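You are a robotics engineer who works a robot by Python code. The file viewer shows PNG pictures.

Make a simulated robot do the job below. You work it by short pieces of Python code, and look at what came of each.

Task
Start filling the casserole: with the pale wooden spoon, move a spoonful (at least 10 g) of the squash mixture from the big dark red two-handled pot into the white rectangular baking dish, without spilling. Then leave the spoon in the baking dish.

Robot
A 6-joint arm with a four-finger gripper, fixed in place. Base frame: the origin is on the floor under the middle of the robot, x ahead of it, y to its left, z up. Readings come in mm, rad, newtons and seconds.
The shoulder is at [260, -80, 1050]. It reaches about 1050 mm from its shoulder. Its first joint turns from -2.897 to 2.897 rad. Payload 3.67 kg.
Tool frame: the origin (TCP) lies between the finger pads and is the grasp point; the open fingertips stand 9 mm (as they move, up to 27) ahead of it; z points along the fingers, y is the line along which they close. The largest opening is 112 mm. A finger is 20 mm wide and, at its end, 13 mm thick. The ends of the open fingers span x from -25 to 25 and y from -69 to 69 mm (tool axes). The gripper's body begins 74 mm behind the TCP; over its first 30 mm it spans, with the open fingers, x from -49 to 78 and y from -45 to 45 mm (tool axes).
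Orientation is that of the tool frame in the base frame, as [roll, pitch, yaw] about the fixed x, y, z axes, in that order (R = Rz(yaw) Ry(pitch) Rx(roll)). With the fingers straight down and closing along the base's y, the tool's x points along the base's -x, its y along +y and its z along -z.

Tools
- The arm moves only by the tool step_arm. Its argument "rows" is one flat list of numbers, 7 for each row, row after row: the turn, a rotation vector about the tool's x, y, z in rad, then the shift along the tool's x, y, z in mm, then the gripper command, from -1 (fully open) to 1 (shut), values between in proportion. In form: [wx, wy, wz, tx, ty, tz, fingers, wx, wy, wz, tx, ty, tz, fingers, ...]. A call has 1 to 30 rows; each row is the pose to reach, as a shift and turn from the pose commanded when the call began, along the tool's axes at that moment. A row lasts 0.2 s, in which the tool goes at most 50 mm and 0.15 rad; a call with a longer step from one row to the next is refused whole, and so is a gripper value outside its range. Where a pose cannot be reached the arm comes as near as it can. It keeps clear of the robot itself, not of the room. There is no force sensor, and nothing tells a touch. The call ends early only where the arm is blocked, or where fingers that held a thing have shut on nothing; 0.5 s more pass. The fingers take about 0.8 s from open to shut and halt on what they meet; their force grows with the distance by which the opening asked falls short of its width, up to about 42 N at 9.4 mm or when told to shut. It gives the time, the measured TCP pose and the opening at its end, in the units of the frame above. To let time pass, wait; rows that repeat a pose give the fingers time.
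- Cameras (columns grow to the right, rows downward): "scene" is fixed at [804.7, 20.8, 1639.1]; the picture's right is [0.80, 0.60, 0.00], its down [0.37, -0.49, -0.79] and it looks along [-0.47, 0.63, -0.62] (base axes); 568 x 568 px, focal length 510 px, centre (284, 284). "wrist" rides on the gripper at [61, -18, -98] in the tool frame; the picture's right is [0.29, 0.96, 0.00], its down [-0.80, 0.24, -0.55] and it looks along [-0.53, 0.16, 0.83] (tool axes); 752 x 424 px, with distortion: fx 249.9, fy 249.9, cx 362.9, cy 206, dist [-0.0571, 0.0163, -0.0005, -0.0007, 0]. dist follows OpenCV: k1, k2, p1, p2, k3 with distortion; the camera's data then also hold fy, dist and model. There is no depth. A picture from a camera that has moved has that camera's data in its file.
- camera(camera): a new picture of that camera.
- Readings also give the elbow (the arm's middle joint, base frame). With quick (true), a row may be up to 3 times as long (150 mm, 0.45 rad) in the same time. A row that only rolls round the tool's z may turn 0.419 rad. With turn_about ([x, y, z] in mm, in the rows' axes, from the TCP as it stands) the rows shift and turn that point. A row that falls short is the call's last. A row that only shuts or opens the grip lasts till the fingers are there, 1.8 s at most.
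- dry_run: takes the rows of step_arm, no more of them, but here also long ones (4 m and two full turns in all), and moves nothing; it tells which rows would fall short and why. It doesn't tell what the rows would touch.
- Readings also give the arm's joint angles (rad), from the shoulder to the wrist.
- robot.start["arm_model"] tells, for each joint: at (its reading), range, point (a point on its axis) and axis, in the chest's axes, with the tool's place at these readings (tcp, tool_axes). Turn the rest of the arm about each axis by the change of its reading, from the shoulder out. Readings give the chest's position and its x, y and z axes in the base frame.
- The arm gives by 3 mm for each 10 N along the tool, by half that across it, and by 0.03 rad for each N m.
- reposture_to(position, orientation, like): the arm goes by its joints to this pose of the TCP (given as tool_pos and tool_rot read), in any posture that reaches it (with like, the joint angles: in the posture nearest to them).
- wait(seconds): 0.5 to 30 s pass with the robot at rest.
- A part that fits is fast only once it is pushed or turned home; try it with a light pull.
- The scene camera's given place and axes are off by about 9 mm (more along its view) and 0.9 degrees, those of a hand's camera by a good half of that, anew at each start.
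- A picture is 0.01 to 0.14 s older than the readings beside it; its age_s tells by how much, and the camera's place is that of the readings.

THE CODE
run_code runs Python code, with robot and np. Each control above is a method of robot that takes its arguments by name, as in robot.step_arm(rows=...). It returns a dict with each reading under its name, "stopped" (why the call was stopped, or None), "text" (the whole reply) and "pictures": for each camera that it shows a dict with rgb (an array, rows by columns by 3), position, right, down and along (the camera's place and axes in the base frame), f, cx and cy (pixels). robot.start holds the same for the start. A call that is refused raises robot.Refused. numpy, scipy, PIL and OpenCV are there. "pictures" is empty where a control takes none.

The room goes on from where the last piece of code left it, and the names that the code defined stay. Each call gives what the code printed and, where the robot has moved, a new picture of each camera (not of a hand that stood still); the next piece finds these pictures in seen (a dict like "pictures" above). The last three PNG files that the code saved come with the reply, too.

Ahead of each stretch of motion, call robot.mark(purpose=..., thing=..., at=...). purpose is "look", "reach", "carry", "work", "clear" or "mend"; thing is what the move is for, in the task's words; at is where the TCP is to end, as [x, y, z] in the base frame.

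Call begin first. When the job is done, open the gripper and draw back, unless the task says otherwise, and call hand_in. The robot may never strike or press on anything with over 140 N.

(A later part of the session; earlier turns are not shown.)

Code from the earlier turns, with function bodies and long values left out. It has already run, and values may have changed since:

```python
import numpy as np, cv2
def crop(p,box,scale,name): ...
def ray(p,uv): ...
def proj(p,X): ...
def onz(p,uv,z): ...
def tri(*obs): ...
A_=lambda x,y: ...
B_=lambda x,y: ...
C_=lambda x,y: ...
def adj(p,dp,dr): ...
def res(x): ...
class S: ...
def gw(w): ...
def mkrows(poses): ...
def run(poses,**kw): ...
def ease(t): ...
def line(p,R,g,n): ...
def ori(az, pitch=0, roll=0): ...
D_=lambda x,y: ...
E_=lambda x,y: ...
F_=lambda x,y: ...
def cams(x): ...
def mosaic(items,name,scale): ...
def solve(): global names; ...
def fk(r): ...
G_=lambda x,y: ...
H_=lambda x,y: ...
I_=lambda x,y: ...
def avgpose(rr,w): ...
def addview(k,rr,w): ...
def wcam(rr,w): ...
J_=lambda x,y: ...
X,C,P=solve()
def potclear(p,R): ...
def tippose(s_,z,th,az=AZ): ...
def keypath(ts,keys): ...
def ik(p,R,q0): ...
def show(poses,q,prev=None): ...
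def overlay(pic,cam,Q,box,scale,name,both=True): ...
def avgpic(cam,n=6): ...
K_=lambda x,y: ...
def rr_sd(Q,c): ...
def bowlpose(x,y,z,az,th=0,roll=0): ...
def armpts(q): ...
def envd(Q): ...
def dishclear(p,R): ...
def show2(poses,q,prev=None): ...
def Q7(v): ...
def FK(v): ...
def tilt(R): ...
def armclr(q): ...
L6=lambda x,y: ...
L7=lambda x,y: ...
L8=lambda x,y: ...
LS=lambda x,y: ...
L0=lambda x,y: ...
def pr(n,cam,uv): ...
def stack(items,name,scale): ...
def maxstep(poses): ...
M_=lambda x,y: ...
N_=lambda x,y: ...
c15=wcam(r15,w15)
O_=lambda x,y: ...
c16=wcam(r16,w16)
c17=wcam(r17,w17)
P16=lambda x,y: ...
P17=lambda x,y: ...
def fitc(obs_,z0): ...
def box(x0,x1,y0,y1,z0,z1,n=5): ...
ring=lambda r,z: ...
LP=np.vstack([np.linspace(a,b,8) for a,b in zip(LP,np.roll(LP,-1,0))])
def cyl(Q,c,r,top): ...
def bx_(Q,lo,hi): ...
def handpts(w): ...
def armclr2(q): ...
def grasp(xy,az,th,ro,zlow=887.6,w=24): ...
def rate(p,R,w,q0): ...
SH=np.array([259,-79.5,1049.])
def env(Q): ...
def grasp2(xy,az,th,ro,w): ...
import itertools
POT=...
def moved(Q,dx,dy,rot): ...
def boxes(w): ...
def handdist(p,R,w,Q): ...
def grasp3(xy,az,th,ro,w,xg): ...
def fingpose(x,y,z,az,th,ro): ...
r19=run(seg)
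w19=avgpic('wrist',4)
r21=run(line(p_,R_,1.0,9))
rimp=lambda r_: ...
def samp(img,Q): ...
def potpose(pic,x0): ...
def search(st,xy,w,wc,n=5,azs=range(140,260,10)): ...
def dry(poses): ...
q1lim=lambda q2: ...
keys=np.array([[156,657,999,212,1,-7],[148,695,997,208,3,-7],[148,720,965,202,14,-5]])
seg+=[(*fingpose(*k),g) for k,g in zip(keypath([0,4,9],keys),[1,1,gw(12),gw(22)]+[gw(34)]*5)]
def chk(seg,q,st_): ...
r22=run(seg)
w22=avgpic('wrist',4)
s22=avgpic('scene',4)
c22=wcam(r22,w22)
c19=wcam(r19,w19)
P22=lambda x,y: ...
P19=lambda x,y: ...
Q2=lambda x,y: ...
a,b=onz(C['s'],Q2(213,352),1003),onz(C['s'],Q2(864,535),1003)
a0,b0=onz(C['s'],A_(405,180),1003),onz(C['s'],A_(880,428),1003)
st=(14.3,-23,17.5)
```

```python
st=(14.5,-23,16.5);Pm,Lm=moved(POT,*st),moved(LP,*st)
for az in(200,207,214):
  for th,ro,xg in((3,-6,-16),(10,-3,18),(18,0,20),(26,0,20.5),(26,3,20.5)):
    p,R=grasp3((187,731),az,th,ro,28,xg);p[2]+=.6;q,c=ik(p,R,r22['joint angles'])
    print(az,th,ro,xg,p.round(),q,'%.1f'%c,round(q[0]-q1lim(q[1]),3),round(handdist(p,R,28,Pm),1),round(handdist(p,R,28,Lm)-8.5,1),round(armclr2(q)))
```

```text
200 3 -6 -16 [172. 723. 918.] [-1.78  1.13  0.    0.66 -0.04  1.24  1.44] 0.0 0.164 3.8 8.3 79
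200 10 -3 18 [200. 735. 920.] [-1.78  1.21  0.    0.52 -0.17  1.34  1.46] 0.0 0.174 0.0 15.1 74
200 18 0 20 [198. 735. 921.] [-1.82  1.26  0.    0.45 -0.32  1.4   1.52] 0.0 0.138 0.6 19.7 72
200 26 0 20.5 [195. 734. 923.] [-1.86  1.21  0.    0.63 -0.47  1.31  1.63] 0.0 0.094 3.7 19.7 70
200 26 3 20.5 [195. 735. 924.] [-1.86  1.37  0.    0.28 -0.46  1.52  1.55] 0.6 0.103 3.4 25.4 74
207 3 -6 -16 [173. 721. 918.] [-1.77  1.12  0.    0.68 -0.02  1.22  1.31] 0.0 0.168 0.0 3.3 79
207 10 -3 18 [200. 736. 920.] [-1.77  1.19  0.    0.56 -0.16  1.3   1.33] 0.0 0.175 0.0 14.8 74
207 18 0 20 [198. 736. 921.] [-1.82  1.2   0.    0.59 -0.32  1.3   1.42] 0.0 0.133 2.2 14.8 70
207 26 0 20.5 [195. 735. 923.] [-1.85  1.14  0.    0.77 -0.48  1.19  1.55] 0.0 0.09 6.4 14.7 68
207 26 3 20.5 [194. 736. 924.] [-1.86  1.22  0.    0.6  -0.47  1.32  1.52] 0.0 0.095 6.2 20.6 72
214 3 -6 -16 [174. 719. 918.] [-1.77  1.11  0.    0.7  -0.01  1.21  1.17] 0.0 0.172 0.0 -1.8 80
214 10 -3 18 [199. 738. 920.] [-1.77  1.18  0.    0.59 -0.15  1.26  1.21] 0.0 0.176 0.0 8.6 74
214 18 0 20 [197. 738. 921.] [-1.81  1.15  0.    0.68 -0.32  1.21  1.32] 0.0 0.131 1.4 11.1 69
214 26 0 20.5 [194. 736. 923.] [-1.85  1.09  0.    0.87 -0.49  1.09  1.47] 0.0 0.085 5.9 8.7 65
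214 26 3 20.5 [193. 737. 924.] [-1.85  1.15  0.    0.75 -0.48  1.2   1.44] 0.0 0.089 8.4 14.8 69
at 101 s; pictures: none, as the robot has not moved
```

```python
OFF=np.array([0.8,0.6,-1.6])
pA,RA=grasp3((185.5,730.5),210,30,3,30,20.5);pA=pA+[0,0,1.0]+OFF
keys=np.array([[*S.p,202,14,-5],[*(pA+[-12,-1,25]),208,26,1.5],[*pA,210,30,3]])
seg=[(k[:3],ori(*k[3:]),gw(30)) for k in keypath([0,5,10],keys)]
assert chk(seg,r22['joint angles'],st)
robot.mark(purpose='mend',thing='fallen chunk of squash mixture on the board',at=[float(v) for v in pA])
r23=run(seg)
w23=avgpic('wrist',4);s23=avgpic('scene',4)
crop(w23,(290,70,490,230),5,'a.png');crop(s23,(170,195,300,325),7,'b.png')
```

```text
[149. 720. 973.] [-1.87  1.08  0.    0.68 -0.26  1.28  1.53] 0.0 body 0.062 pot 35 hdl 23 oth 55 arm 133 low 938.5
[156. 724. 968.] [-1.87  1.11  0.    0.66 -0.31  1.3   1.52] 0.0 body 0.070 pot 30 hdl 24 oth 51 arm 126 low 933.5
[165. 728. 961.] [-1.87  1.14  0.    0.63 -0.37  1.32  1.51] 0.0 body 0.071 pot 25 hdl 25 oth 44 arm 117 low 926.9
[174. 732. 954.] [-1.87  1.16  0.    0.62 -0.43  1.32  1.5 ] 0.0 body 0.072 pot 20 hdl 26 oth 40 arm 107 low 919.6
[179. 734. 948.] [-1.87  1.17  0.    0.64 -0.47  1.3   1.51] 0.0 body 0.072 pot 16 hdl 24 oth 39 arm 99 low 912.7
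[183. 735. 942.] [-1.87  1.16  0.    0.68 -0.5   1.28  1.52] 0.0 body 0.071 pot 14 hdl 21 oth 38 arm 91 low 906.4
[186. 735. 936.] [-1.87  1.16  0.    0.71 -0.52  1.26  1.54] 0.0 body 0.071 pot 11 hdl 20 oth 38 arm 84 low 899.5
[189. 735. 930.] [-1.87  1.16  0.    0.73 -0.54  1.24  1.55] 0.0 body 0.071 pot 10 hdl 19 oth 38 arm 77 low 893.1
[191. 735. 925.] [-1.87  1.16  0.    0.75 -0.56  1.22  1.56] 0.0 body 0.071 pot 8 hdl 19 oth 38 arm 72 low 888.3
[191. 735. 923.] [-1.87  1.16  0.    0.76 -0.56  1.22  1.56] 0.0 body 0.071 pot 7 hdl 19 oth 37 arm 70 low 886.5
every row is in reach (np.float64(12.077633896230104), 0.06676394054436545)
t: 106.1
tool_pos: [191.0, 734.9, 924.3]
tool_rot: [-3.085, 0.523, -2.615]
width: 29.7
joint angles: [-1.874, 1.152, 0.0, 0.764, -0.56, 1.216, 1.56]
elbow: [137.5, 307.1, 1187.3]
joints allow a turn about the tool's z of: [1.396, -4.538]
chest position: [259.7, 1.5, 1048.1]
chest axes: [[1.0, 0.0, -0.0008], [0.0, 1.0, -0.0019], [0.0008, 0.0019, 1.0]]
stopped None
err [-0.36 -0.48  0.96] [-0.2  -0.08  0.05]
at 106 s; pictures: scene, wrist, a.png, b.png
```

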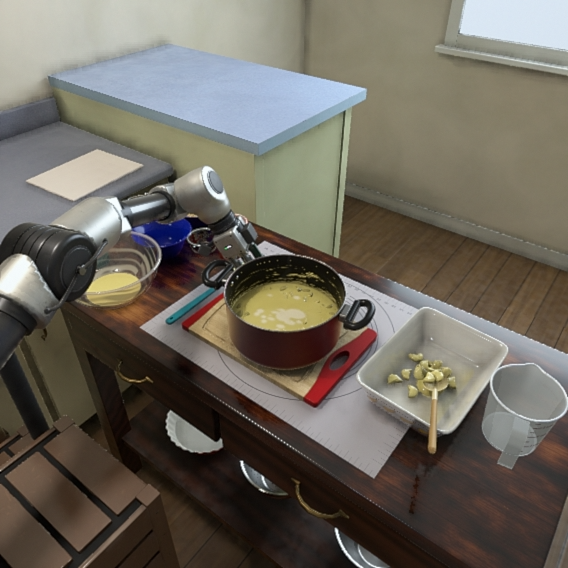

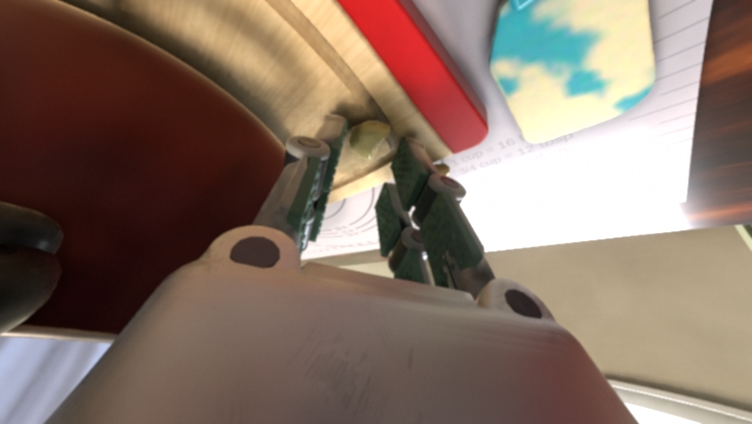

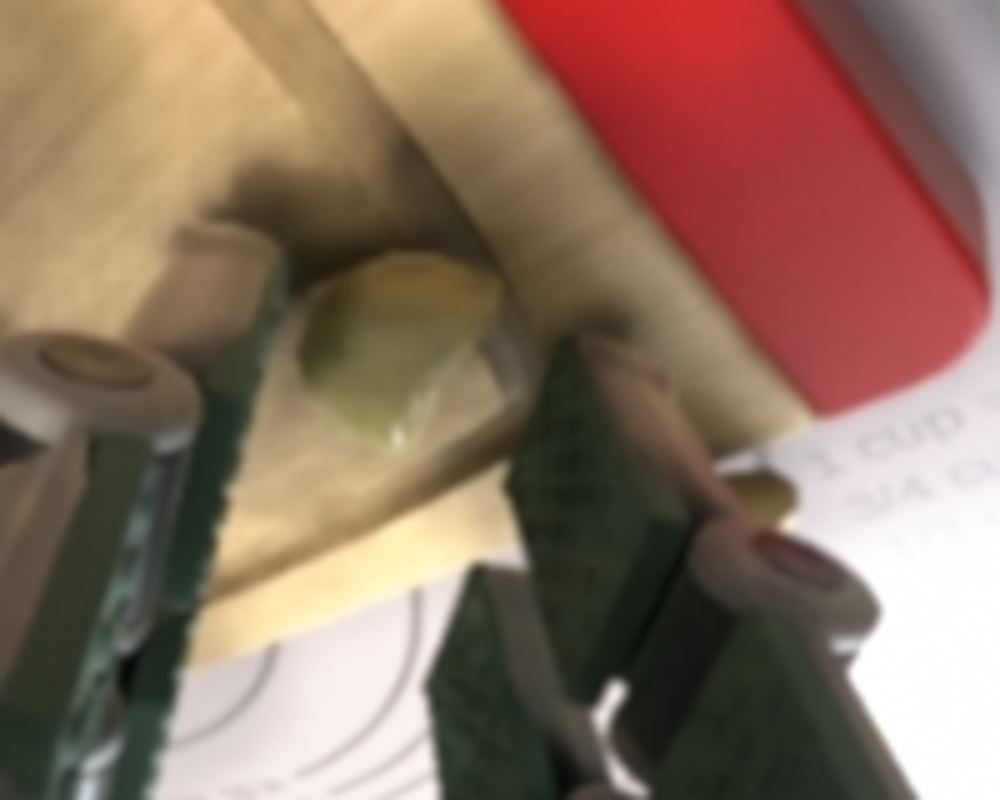

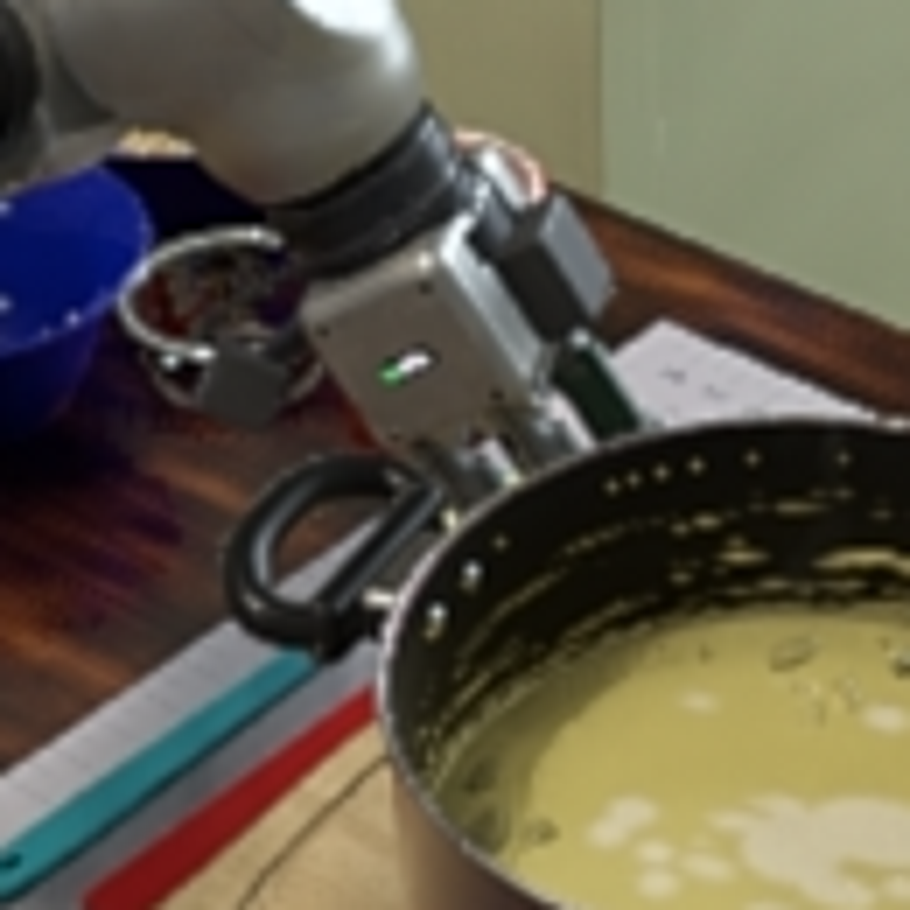

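```python
g12=gw(12.5)
keys=np.array([[*pA,210,30,3],[*(pA+[-12,-1,25]),208,26,1.5]])
seg=[(pA,RA,gw(22)),(pA,RA,g12)]+[(k[:3],ori(*k[3:]),g12) for k in keypath([0,4],keys)]
robot.mark(purpose='mend',thing='put the fallen chunk back into the pot',at=[300,660,1015])
r24=run(seg)
w24=avgpic('wrist',4)
crop(w24,(290,70,490,230),5,'a.png')
```

```text
t: 108.2
tool_pos: [179.2, 733.8, 949.0]
tool_rot: [-3.115, 0.457, -2.65]
width: 12.5
joint angles: [-1.876, 1.157, 0.0, 0.653, -0.473, 1.302, 1.511]
elbow: [139.4, 305.8, 1183.0]
joints allow a turn about the tool's z of: [1.396, -4.363]
chest position: [259.7, 1.4, 1048.1]
chest axes: [[1.0, 0.0, -0.0008], [0.0, 1.0, -0.0018], [0.0008, 0.0018, 1.0]]
stopped None
err [-0.16 -0.58  0.66] [ 0.07 -0.17  0.16]
at 108 s; pictures: scene, wrist, a.png
```

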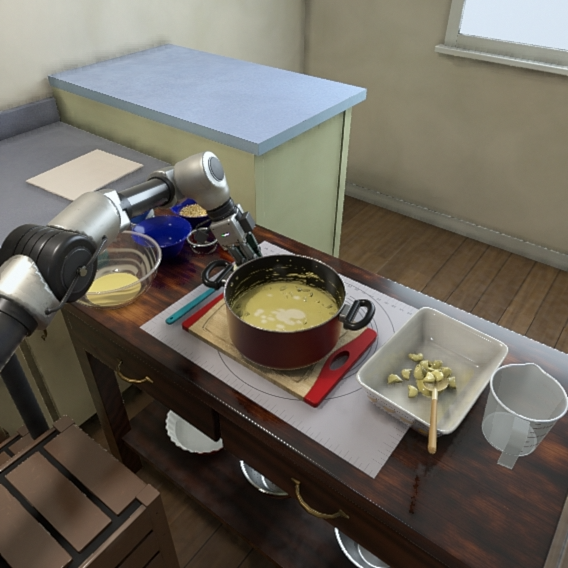

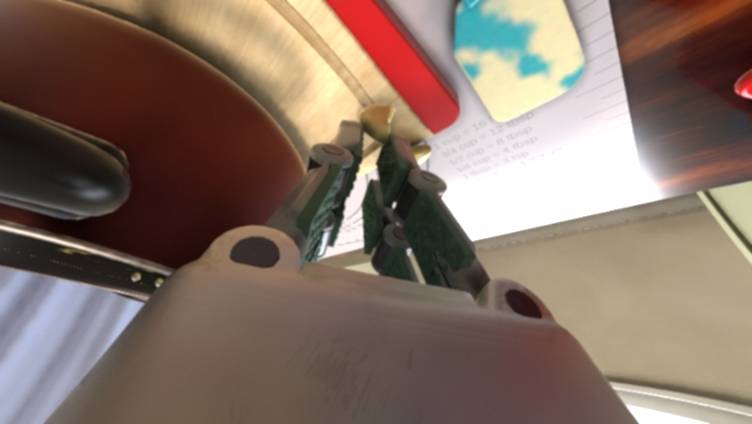

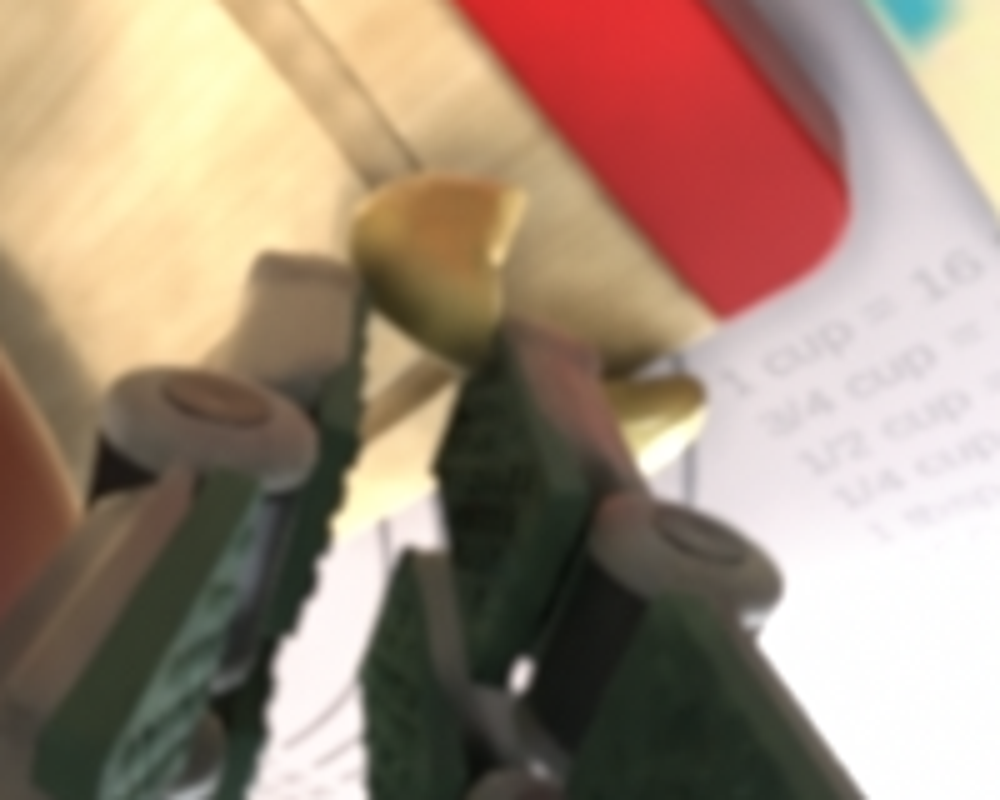

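```python
w24b=avgpic('wrist',6)
c24=wcam(r24,w24);c23=wcam(r23,w23);p24,R24=avgpose(r24,w24);P24=lambda x,y:(290+x/5-.5,70+y/5-.5)
print('old place now at',(proj(c24,[187,731,892])[0]+.5-[290,70])*5)
for z in(892,905,912,920):
    print(z,[onz(c24,P24(*q),z).round().tolist() for q in((352,225),(430,175),(527,195),(470,365))],R24.inv().apply(onz(c24,P24(435,260),z)-p24))
mosaic([(w23,(335,90,425,175)),(w24,(335,90,425,175)),(w24b,(335,90,425,175))],'a.png',6)
```

```text
old place now at [373.7  263.24]
892 [[185.0, 725.0, 892.0], [172.0, 726.0, 892.0], [165.0, 736.0, 892.0], [189.0, 752.0, 892.0]] [22.05  2.92 53.11]
905 [[176.0, 720.0, 905.0], [164.0, 721.0, 905.0], [158.0, 729.0, 905.0], [180.0, 744.0, 905.0]] [25.97  0.72 36.75]
912 [[171.0, 717.0, 912.0], [160.0, 718.0, 912.0], [154.0, 726.0, 912.0], [175.0, 739.0, 912.0]] [28.09 -0.47 27.94]
920 [[165.0, 713.0, 920.0], [155.0, 714.0, 920.0], [150.0, 722.0, 920.0], [169.0, 734.0, 920.0]] [30.51 -1.82 17.87]
at 111 s; pictures: a.png
```

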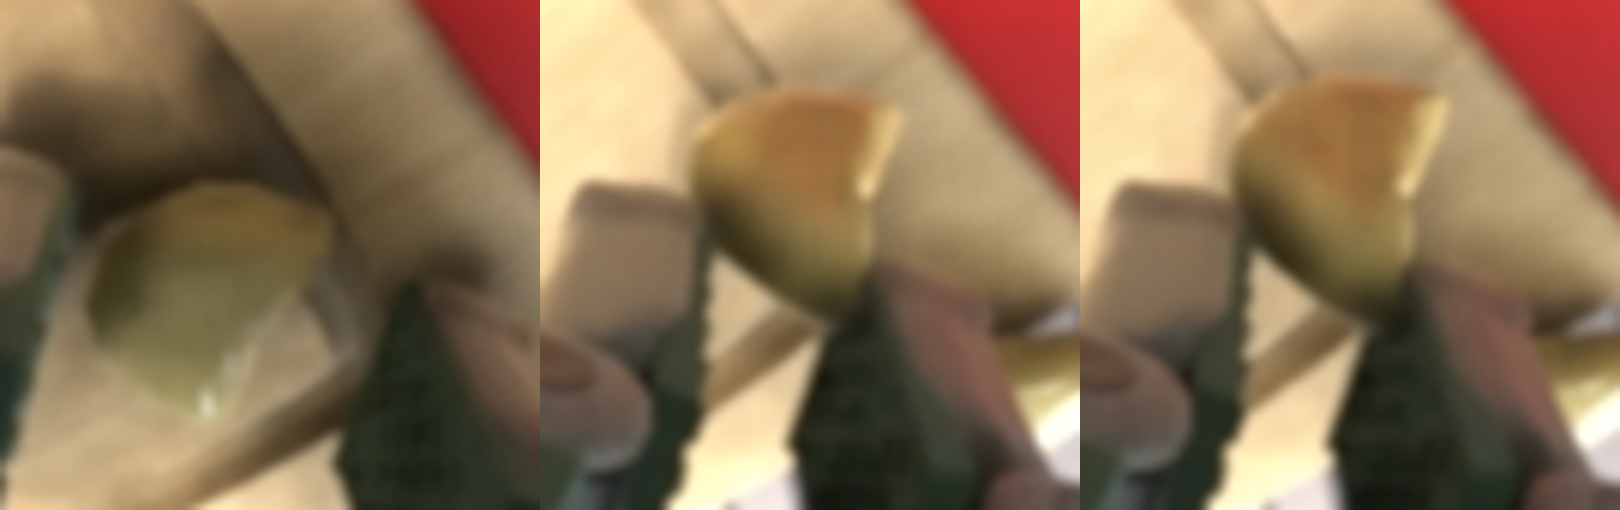

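```python
R_=ori(200,12,-3);p_=np.array([166,722,900])-R_.apply([28,0,27])+OFF
seg=line(p_,R_,g12,4)+[(p_,R_,gw(32))]
assert dry(seg).startswith('every');print(maxstep(seg),[round(handdist(p,R,32,Pm)) for p,R,g in seg],[round(handdist(p,R,32,Lm)-8.5) for p,R,g in seg])
robot.mark(purpose='mend',thing='grip the fallen chunk anew',at=[float(v) for v in p_])
r25=run(seg)
w25=avgpic('wrist',4)
crop(w25,(290,70,490,230),5,'a.png')
```

```text
(np.float64(7.023454798068384), 0.09604966991679457) [14, 10, 6, 4, 4] [22, 18, 15, 13, 13]
t: 114.8
tool_pos: [186.0, 729.5, 931.7]
tool_rot: [3.093, 0.213, -2.79]
width: 32.3
joint angles: [-1.805, 1.162, 0.0, 0.597, -0.215, 1.312, 1.496]
elbow: [167.2, 311.1, 1180.6]
joints allow a turn about the tool's z of: [1.396, -4.363]
chest position: [259.8, 1.5, 1048.1]
chest axes: [[1.0, 0.0, -0.0008], [0.0, 1.0, -0.0019], [0.0008, 0.0019, 1.0]]
stopped None
err [-1.75  0.78  1.1 ] [-0.13 -0.26  0.1 ]
at 115 s; pictures: scene, wrist, a.png
```

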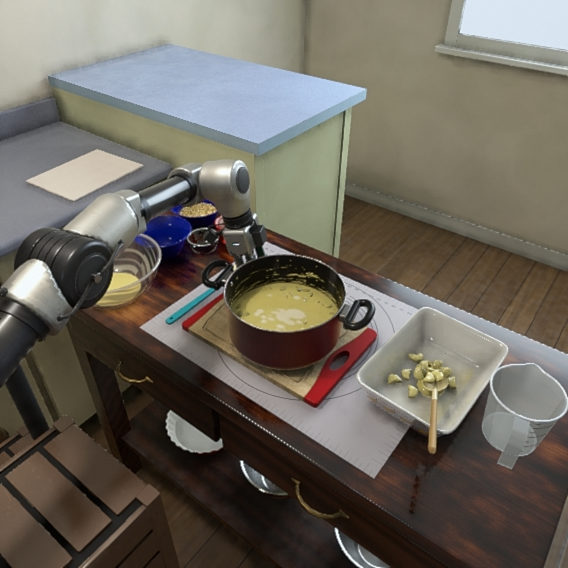

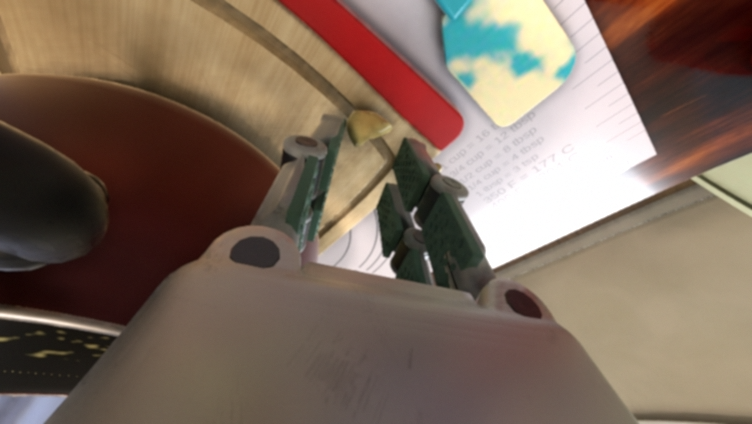

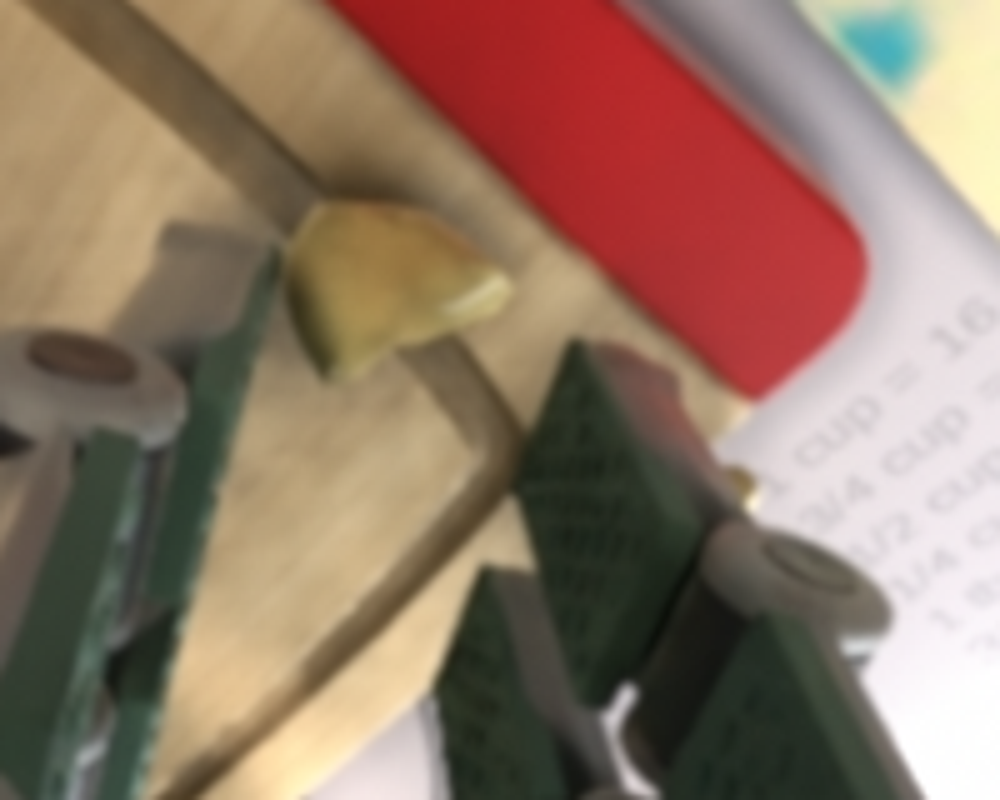

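```python
w25b=avgpic('wrist',8);c25=wcam(r25,w25);p25,R25=avgpose(r25,w25)
print(c25['position'],p25)
for z in(887,892,897,901):
    print(z,[onz(c25,P24(*q),z)[:2].round().tolist() for q in((333,383),(300,335),(285,260),(322,202),(415,203),(470,245),(514,285),(500,312),(400,343))])
im=dict(w25b);im['rgb']=np.clip((w25b['rgb']/255)**0.8*255*1.15,0,255)
mosaic([(w25,(335,95,405,160)),(im,(335,95,405,160))],'a.png',10)
```

```text
[ 117.55  677.33 1024.74] [186.64 728.44 932.26]
887 [[192.0, 727.0], [189.0, 719.0], [182.0, 712.0], [173.0, 711.0], [167.0, 720.0], [167.0, 728.0], [167.0, 736.0], [171.0, 737.0], [182.0, 730.0]]
892 [[189.0, 725.0], [186.0, 718.0], [179.0, 711.0], [171.0, 710.0], [165.0, 718.0], [165.0, 726.0], [166.0, 734.0], [169.0, 735.0], [180.0, 728.0]]
897 [[186.0, 723.0], [184.0, 716.0], [177.0, 710.0], [169.0, 709.0], [163.0, 717.0], [163.0, 724.0], [164.0, 731.0], [167.0, 732.0], [177.0, 726.0]]
901 [[184.0, 722.0], [182.0, 715.0], [175.0, 709.0], [167.0, 708.0], [162.0, 716.0], [162.0, 723.0], [162.0, 730.0], [166.0, 731.0], [176.0, 724.0]]
at 118 s; pictures: a.png
```

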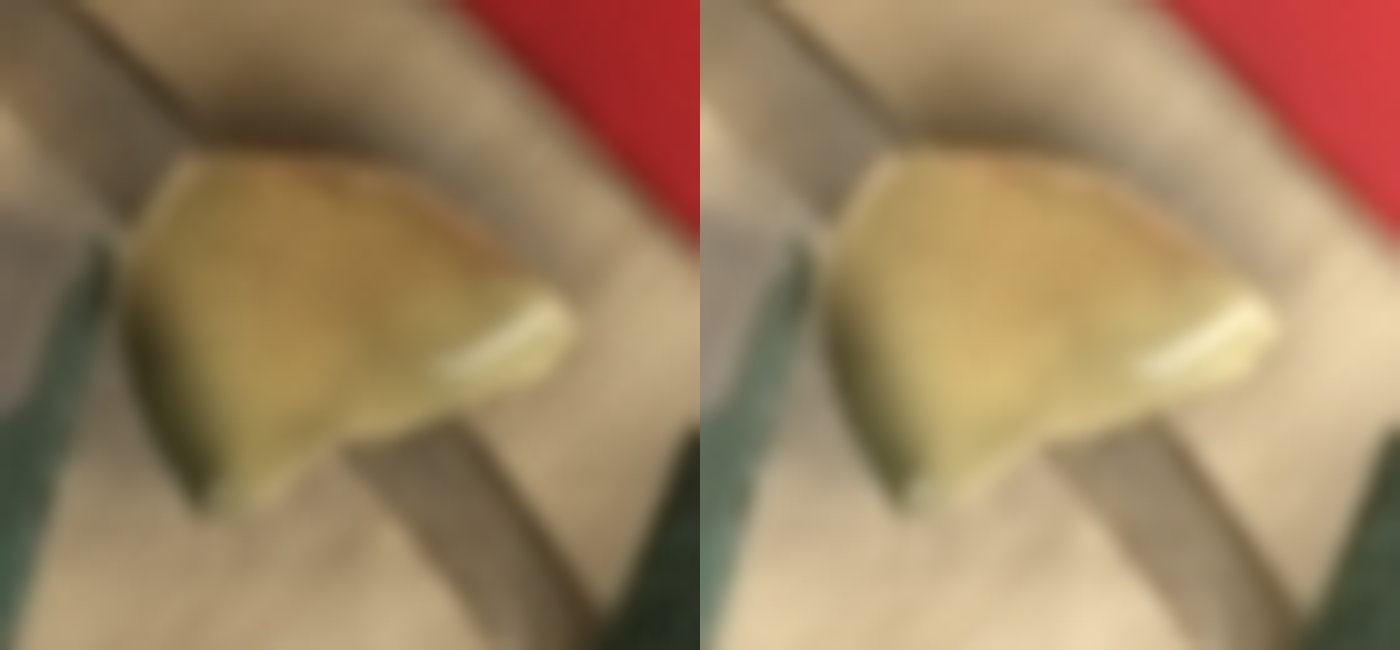

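```python
for az in(158,165):
  for th,ro,xg in((0,-5,-15),(2,-6,-15),(4,-6,15),(8,-8,16)):
    p,R=grasp3((175.5,719.5),az,th,ro,30,xg);p[2]+=.6;q,c=ik(p,R,r25['joint angles'])
    print(az,th,ro,xg,p.round(),q,'%.1f'%c,round(q[0]-q1lim(q[1]),3),round(handdist(p,R,30,Pm),1),round(handdist(p,R,30,Lm)-8.5,1),round(armclr2(q)))
pA,RA=grasp3((175.5,719.5),162,1,-5,30,-15);pA=pA+[0,0,0.6]+OFF
keys=np.array([[*S.p,200,12,-3],[*(pA+[1,1,19]),166,2,-5.5],[*pA,162,1,-5]])
seg=[(k[:3],ori(*k[3:]),gw(32)) for k in keypath([0,7,11],keys)]
chk(seg,r25['joint angles'],st)
```

```text
158 0 -5 -15 [161. 723. 916.] [-1.8   1.2   0.    0.53 -0.05  1.34  2.19] 0.0 0.154 16.4 8.5 79
158 2 -6 -15 [160. 723. 918.] [-1.81  1.2   0.    0.53 -0.09  1.35  2.21] 0.0 0.142 20.2 10.6 80
158 4 -6 15 [187. 712. 918.] [-1.79  1.13  0.    0.68 -0.12  1.29  2.2 ] 0.0 0.157 0.0 -2.8 77
158 8 -8 16 [186. 712. 921.] [-1.81  1.13  0.    0.69 -0.2   1.29  2.24] 0.0 0.134 1.3 -4.4 77
165 0 -5 -15 [161. 721. 916.] [-1.79  1.18  0.    0.57 -0.04  1.32  2.06] 0.0 0.154 14.4 5.6 79
165 2 -6 -15 [160. 721. 918.] [-1.81  1.17  0.    0.59 -0.08  1.31  2.08] 0.0 0.14 18.1 6.1 80
165 4 -6 15 [188. 714. 918.] [-1.78  1.12  0.    0.69 -0.12  1.27  2.07] 0.0 0.159 0.0 1.1 77
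165 8 -8 16 [187. 713. 921.] [-1.81  1.11  0.    0.73 -0.2   1.25  2.12] 0.0 0.135 0.0 -2.1 77
[186. 729. 931.] [-1.8   1.17  0.    0.58 -0.2   1.32  1.52] 0.0 body 0.143 pot 4 hdl 14 oth 33 arm 86 low 898.1
[183. 728. 931.] [-1.8   1.19  0.    0.53 -0.18  1.36  1.59] 0.0 body 0.145 pot 8 hdl 17 oth 31 arm 88 low 898.9
[178. 727. 932.] [-1.8   1.21  0.    0.48 -0.15  1.4   1.68] 0.0 body 0.148 pot 14 hdl 18 oth 30 arm 91 low 900.1
[173. 726. 933.] [-1.8   1.22  0.    0.45 -0.13  1.42  1.8 ] 0.0 body 0.150 pot 15 hdl 18 oth 27 arm 93 low 901.3
[168. 725. 934.] [-1.8   1.22  0.    0.45 -0.1   1.42  1.91] 0.0 body 0.150 pot 16 hdl 15 oth 22 arm 95 low 902.6
[164. 725. 934.] [-1.8   1.21  0.    0.47 -0.09  1.4   2.  ] 0.0 body 0.149 pot 18 hdl 12 oth 19 arm 96 low 903.6
[162. 724. 934.] [-1.8   1.2   0.    0.49 -0.08  1.39  2.06] 0.0 body 0.148 pot 19 hdl 10 oth 19 arm 96 low 904.0
[162. 724. 931.] [-1.8   1.19  0.    0.5  -0.07  1.38  2.08] 0.0 body 0.149 pot 18 hdl 9 oth 16 arm 93 low 901.3
[161. 723. 925.] [-1.8   1.2   0.    0.51 -0.07  1.37  2.1 ] 0.0 body 0.150 pot 17 hdl 8 oth 10 arm 87 low 895.0
[161. 723. 918.] [-1.8   1.2   0.    0.52 -0.06  1.35  2.12] 0.0 body 0.151 pot 17 hdl 8 oth 4 arm 81 low 888.6
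[161. 723. 915.] [-1.8   1.2   0.    0.52 -0.06  1.35  2.12] 0.0 body 0.152 pot 17 hdl 8 oth 1 arm 78 low 885.7
every row is in reach (np.float64(6.54683729049313), 0.12394356112787551)
at 120 s; pictures: scene, wrist
```

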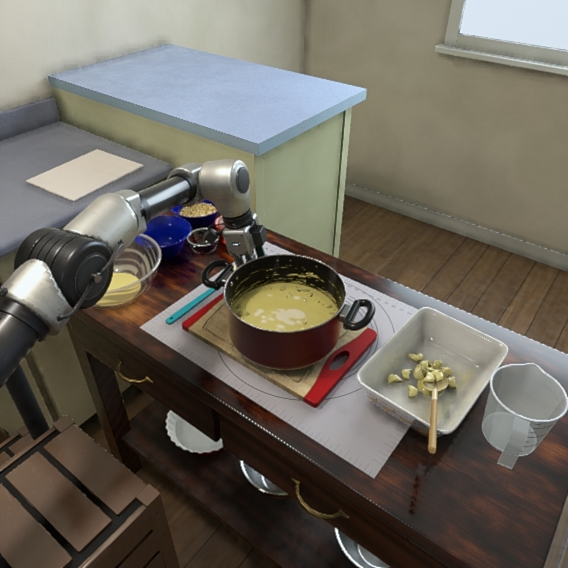

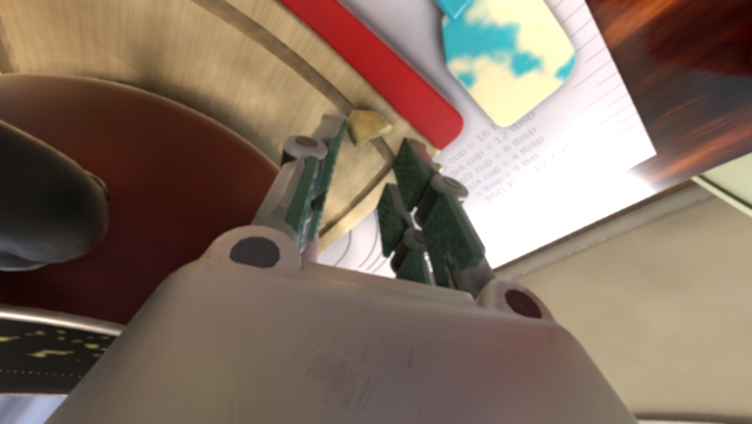

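```python
keys=np.array([[*S.p,200,12,-3],[*(pA+[1,1,22]),166,2,-5.5],[*pA,162,1,-5]])
seg=[(k[:3],ori(*k[3:]),gw(32)) for k in keypath([0,7,11],keys)]
robot.mark(purpose='mend',thing='grip the fallen chunk anew',at=[float(v) for v in pA])
r26=run(seg)
w26=avgpic('wrist',4);c26=wcam(r26,w26);p26,R26=avgpose(r26,w26);print(p26)
padpts=np.array([[x_,y_,z_] for x_ in(-25,-15,-5,5,25) for y_ in(-16,0,16) for z_ in(22,)])
overlay(w26,c26,p26+R26.apply(padpts),(290,100,450,240),6,'a.png',False)
```

```text
t: 122.6
tool_pos: [163.0, 723.1, 916.8]
tool_rot: [3.057, 0.019, 2.831]
width: 32.3
joint angles: [-1.798, 1.194, 0.0, 0.531, -0.063, 1.353, 2.119]
elbow: [167.7, 319.5, 1169.0]
joints allow a turn about the tool's z of: [0.873, -5.061]
chest position: [259.8, 1.5, 1048.1]
chest axes: [[1.0, 0.0, -0.0009], [0.0, 1.0, -0.0019], [0.0009, 0.0019, 1.0]]
stopped None
err [1.94 0.11 1.54] [-0.17 -0.04  0.2 ]
[161.49 721.52 917.32]
at 123 s; pictures: scene, wrist, a.png
```

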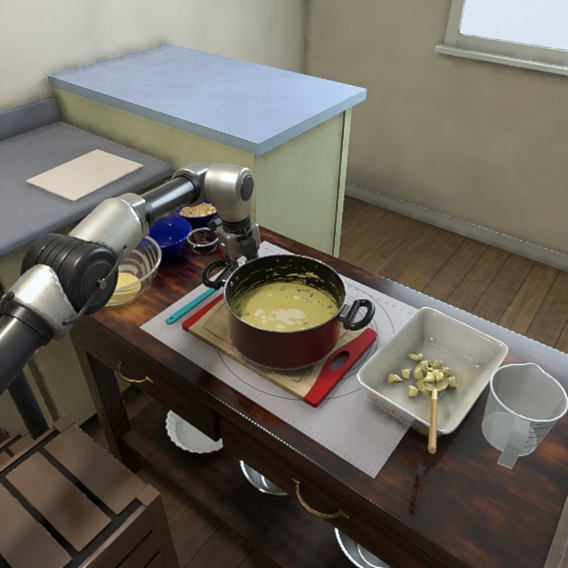

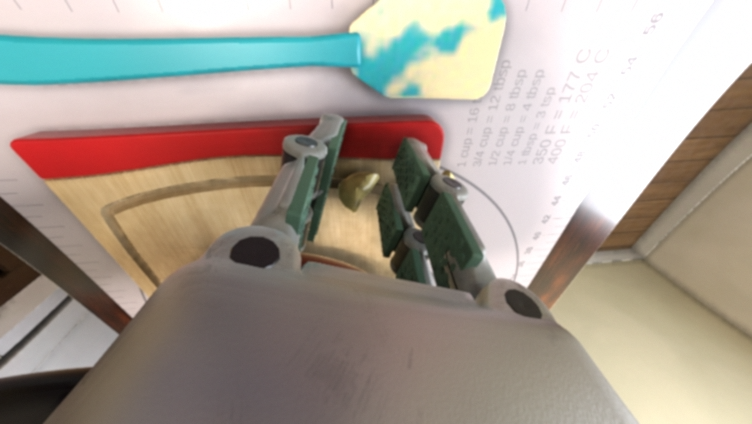

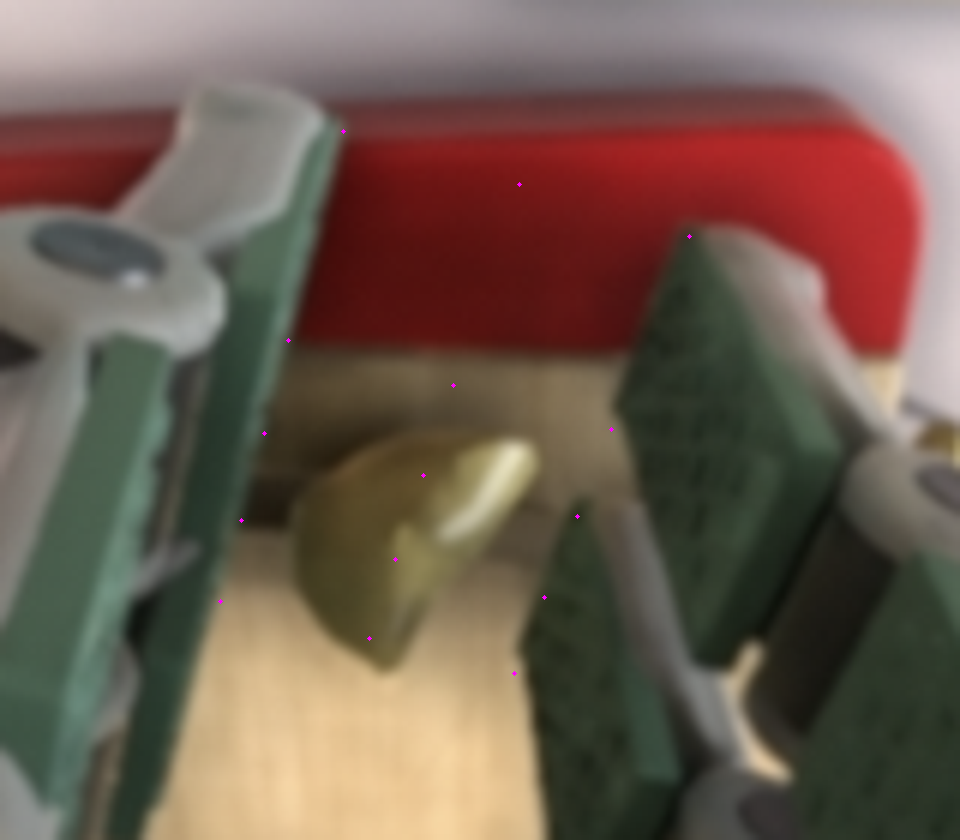

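```python
g14=gw(14)
seg=[(pA,RA,gw(23)),(pA,RA,g14)]
keys=np.array([[*pA,162,1,-5],[*(pA+[0,3,30]),163,1,-6.5]])
seg+=[(k[:3],ori(*k[3:]),g14) for k in keypath([0,4],keys)]
robot.mark(purpose='mend',thing='put the fallen chunk back into the pot',at=[285,672,1012])
r27=run(seg)
w27=avgpic('wrist',4)
crop(w27,(290,100,450,240),6,'a.png')
```

```text
t: 125.8
tool_pos: [161.5, 723.5, 944.3]
tool_rot: [3.03, 0.022, 2.849]
width: 14.3
joint angles: [-1.803, 1.168, 0.0, 0.518, -0.079, 1.37, 2.108]
elbow: [166.6, 316.5, 1181.9]
joints allow a turn about the tool's z of: [0.873, -5.061]
chest position: [259.8, 1.5, 1048.1]
chest axes: [[1.0, 0.0, -0.0008], [0.0, 1.0, -0.0019], [0.0008, 0.0019, 1.0]]
stopped None
err [ 0.44 -2.49 -0.96] [-0.18 -0.22  0.23]
at 126 s; pictures: scene, wrist, a.png
```

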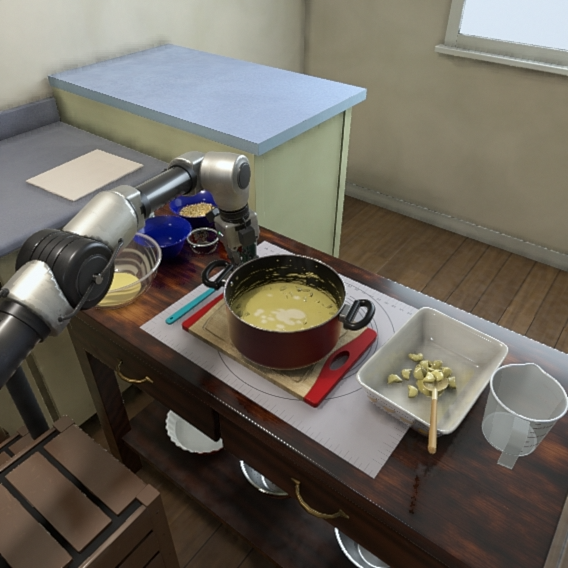

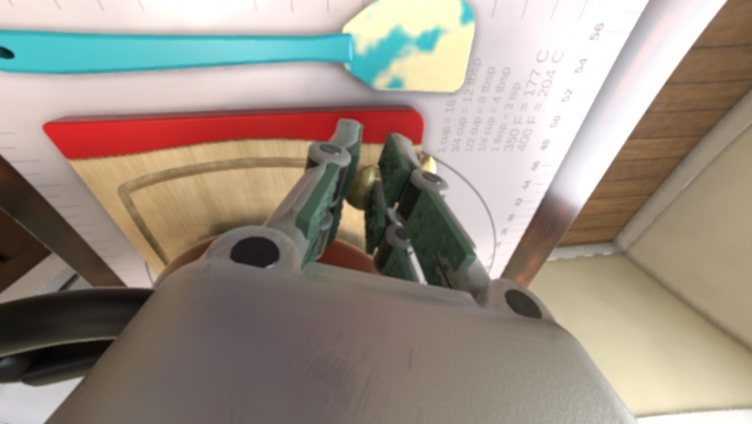

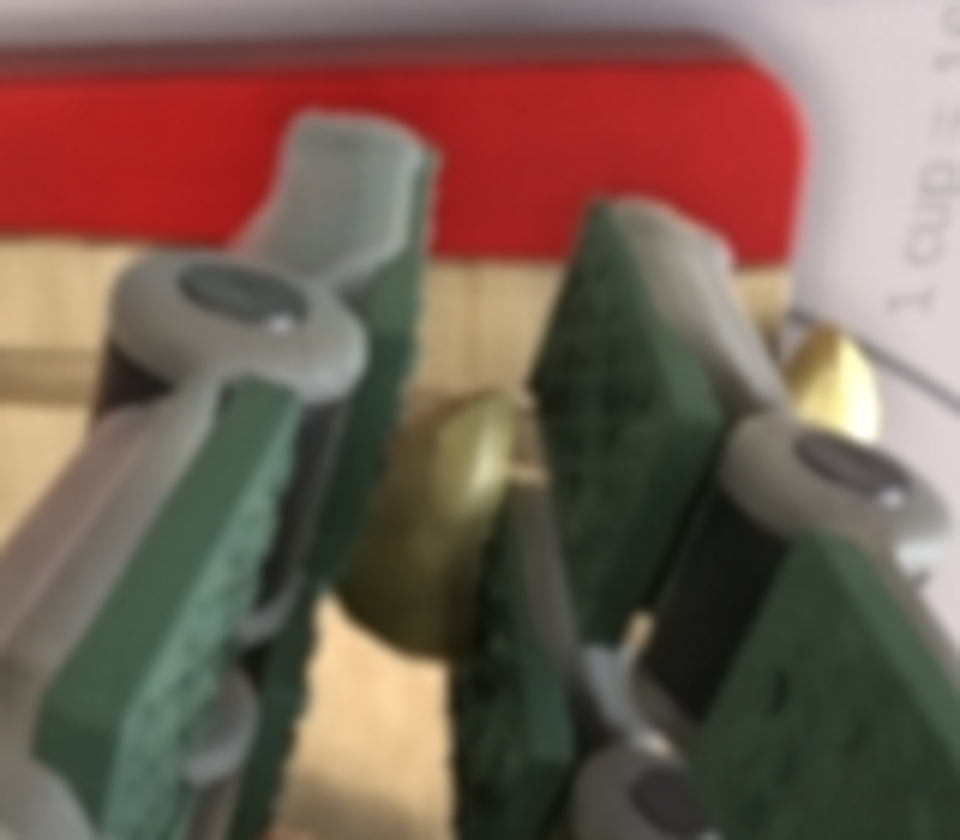

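```python
keys=np.array([[*S.p,163,1,-6.5],[172,722,1056,168,1,-12.5],[262,684,1064,178,0,-9],[286,672,1016,182,0,-7]])
seg=[(k[:3],ori(*k[3:]),g14) for k in keypath([0,6,11,15],keys)];seg.append((seg[-1][0],seg[-1][1],gw(36)))
cl=min(min(handdist(p,R,14,Pm),handdist(p,R,14,Lm)-8.5) for p,R,g in seg);print(cl,maxstep(seg));assert cl>7 and dry(seg).startswith('every')
robot.mark(purpose='mend',thing='put the fallen chunk back into the pot',at=[286,672,1016])
r28=run(seg)
w28=avgpic('wrist',4)
crop(w28,(270,0,510,240),4,'a.png')
```

```text
15.378434827005957 (np.float64(26.361259503632343), 0.04420548369433581)
t: 132.3
tool_pos: [283.7, 670.3, 1018.9]
tool_rot: [3.019, 0.0, -3.11]
width: 36.3
joint angles: [-1.634, 0.84, 0.0, 0.965, -0.005, 1.215, 1.6]
elbow: [242.0, 264.7, 1303.5]
joints allow a turn about the tool's z of: [1.396, -4.538]
chest position: [260.0, 1.3, 1048.1]
chest axes: [[1.0, 0.0, -0.001], [0.0, 1.0, -0.0017], [0.001, 0.0017, 1.0]]
stopped None
err [-2.3 -1.7  2.9] [ 0.02  0.   -0.19]
at 132 s; pictures: scene, wrist, a.png
```

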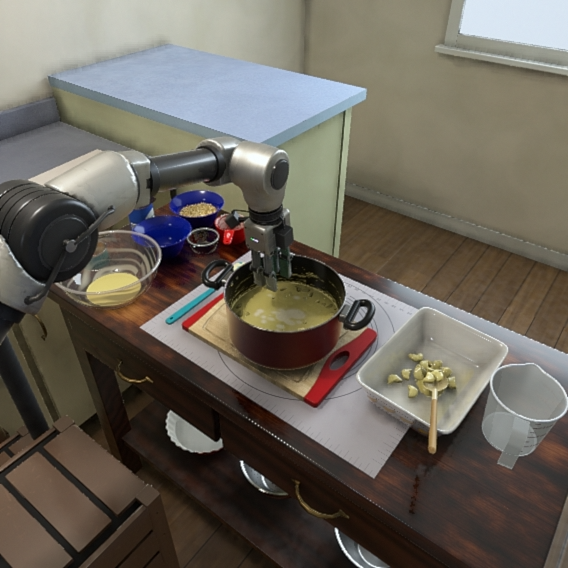

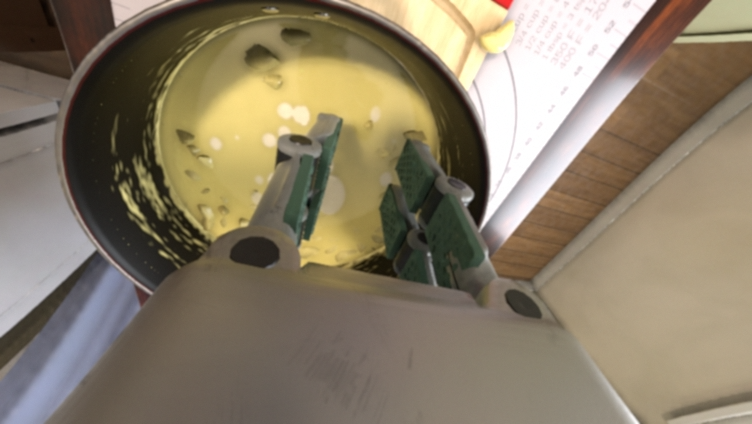

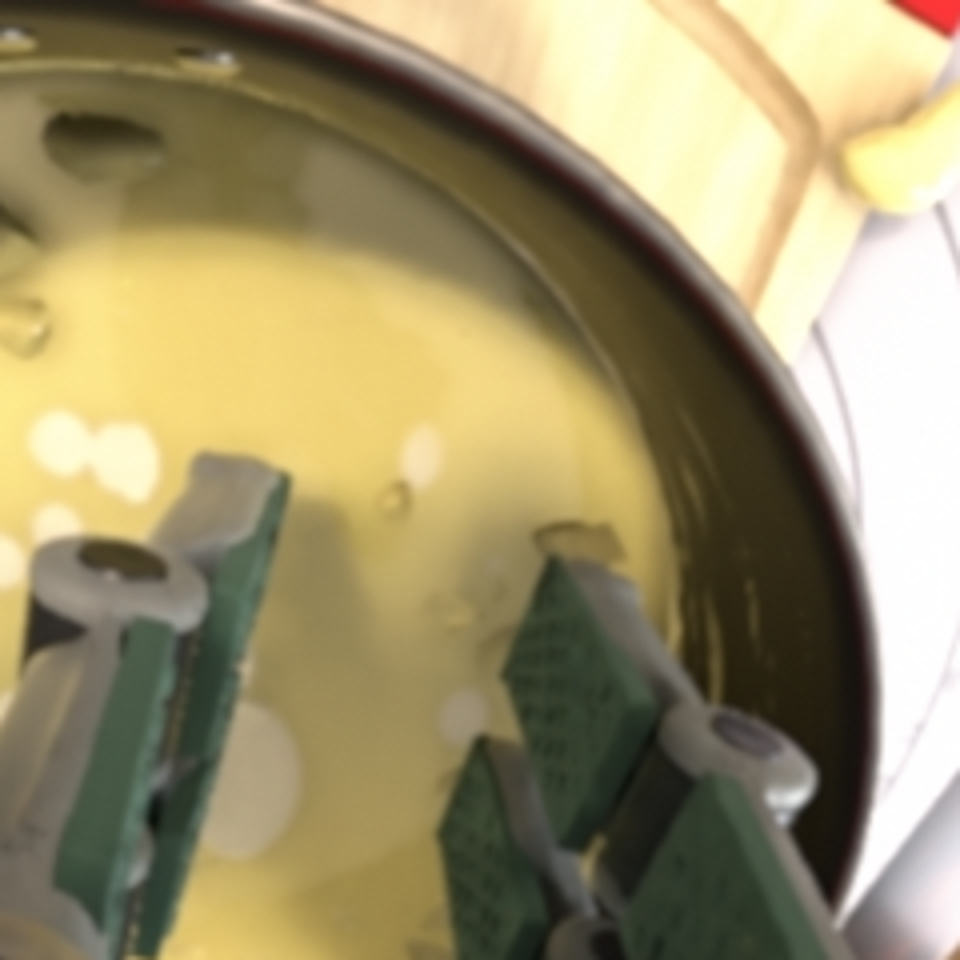

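```python
c28=wcam(r28,w28);c27=wcam(r27,w27)
crop(w28,(465,8,535,68),14,'a.png')
P28=lambda x,y:(270+x/4-.5,y/4-.5);P27=lambda x,y:(290+x/6-.5,100+y/6-.5)
print('horn1',tri((c28,(514.5,20.5)),(c27,P27(830,322)),(c24,P24(703,390))))
print('horn2',tri((c28,P28(842,158)),(c22,P22(485,640))))
out=[]
for az,th,ro in itertools.product((125,131,137,143),(-8,-11,-14,-17,-20,-24),(-14,-11,-8,-5,-2)):
    p,R=grasp3((182,772),az,th,ro,26,-17);p[2]+=.3;wr=np.linalg.norm(p+R.apply([0,0,-236.5])-SH)
    if wr>803: continue
    e=[round(float((p+R.apply([-18,y_,26.7]))[2]),1) for y_ in(-9,9)]
    out.append((max(e),az,th,ro,round(wr),e,round(handdist(p,R,32,Pm),1),round(handdist(p,R,32,Lm)-8.5,1)))
for a in sorted(out):
    if min(a[-2:])>4 and a[0]<895: print(a)
```

```text
horn1 (array([166.81, 776.34, 892.34]), [2.0, 1.2, 1.1])
horn2 (array([187.56, 758.68, 889.09]), [0.6, 0.6])
(892.1, 125, -17, -5, 799, [890.6, 892.1], np.float64(6.8), np.float64(41.8))
(892.1, 131, -17, -5, 800, [890.6, 892.1], np.float64(5.4), np.float64(42.5))
(892.1, 137, -17, -5, 802, [890.6, 892.1], np.float64(5.6), np.float64(41.8))
(893.5, 125, -17, -8, 792, [891.1, 893.5], np.float64(9.1), np.float64(37.4))
(893.5, 131, -17, -8, 792, [891.1, 893.5], np.float64(7.3), np.float64(39.2))
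(893.5, 137, -17, -8, 793, [891.1, 893.5], np.float64(6.2), np.float64(37.1))
(893.5, 143, -17, -8, 795, [891.1, 893.5], np.float64(5.9), np.float64(37.2))
(894.6, 125, -14, -11, 798, [891.2, 894.6], np.float64(17.6), np.float64(38.0))
(894.6, 131, -14, -11, 796, [891.2, 894.6], np.float64(15.0), np.float64(39.5))
(894.6, 137, -14, -11, 795, [891.2, 894.6], np.float64(13.3), np.float64(38.4))
(894.6, 143, -14, -11, 794, [891.2, 894.6], np.float64(12.5), np.float64(35.9))
(894.9, 125, -17, -11, 786, [891.6, 894.9], np.float64(11.9), np.float64(32.8))
(894.9, 131, -17, -11, 785, [891.6, 894.9], np.float64(9.1), np.float64(35.0))
(894.9, 137, -17, -11, 785, [891.6, 894.9], np.float64(7.2), np.float64(33.0))
(894.9, 143, -17, -11, 785, [891.6, 894.9], np.float64(6.2), np.float64(31.7))
at 132 s; pictures: a.png
```

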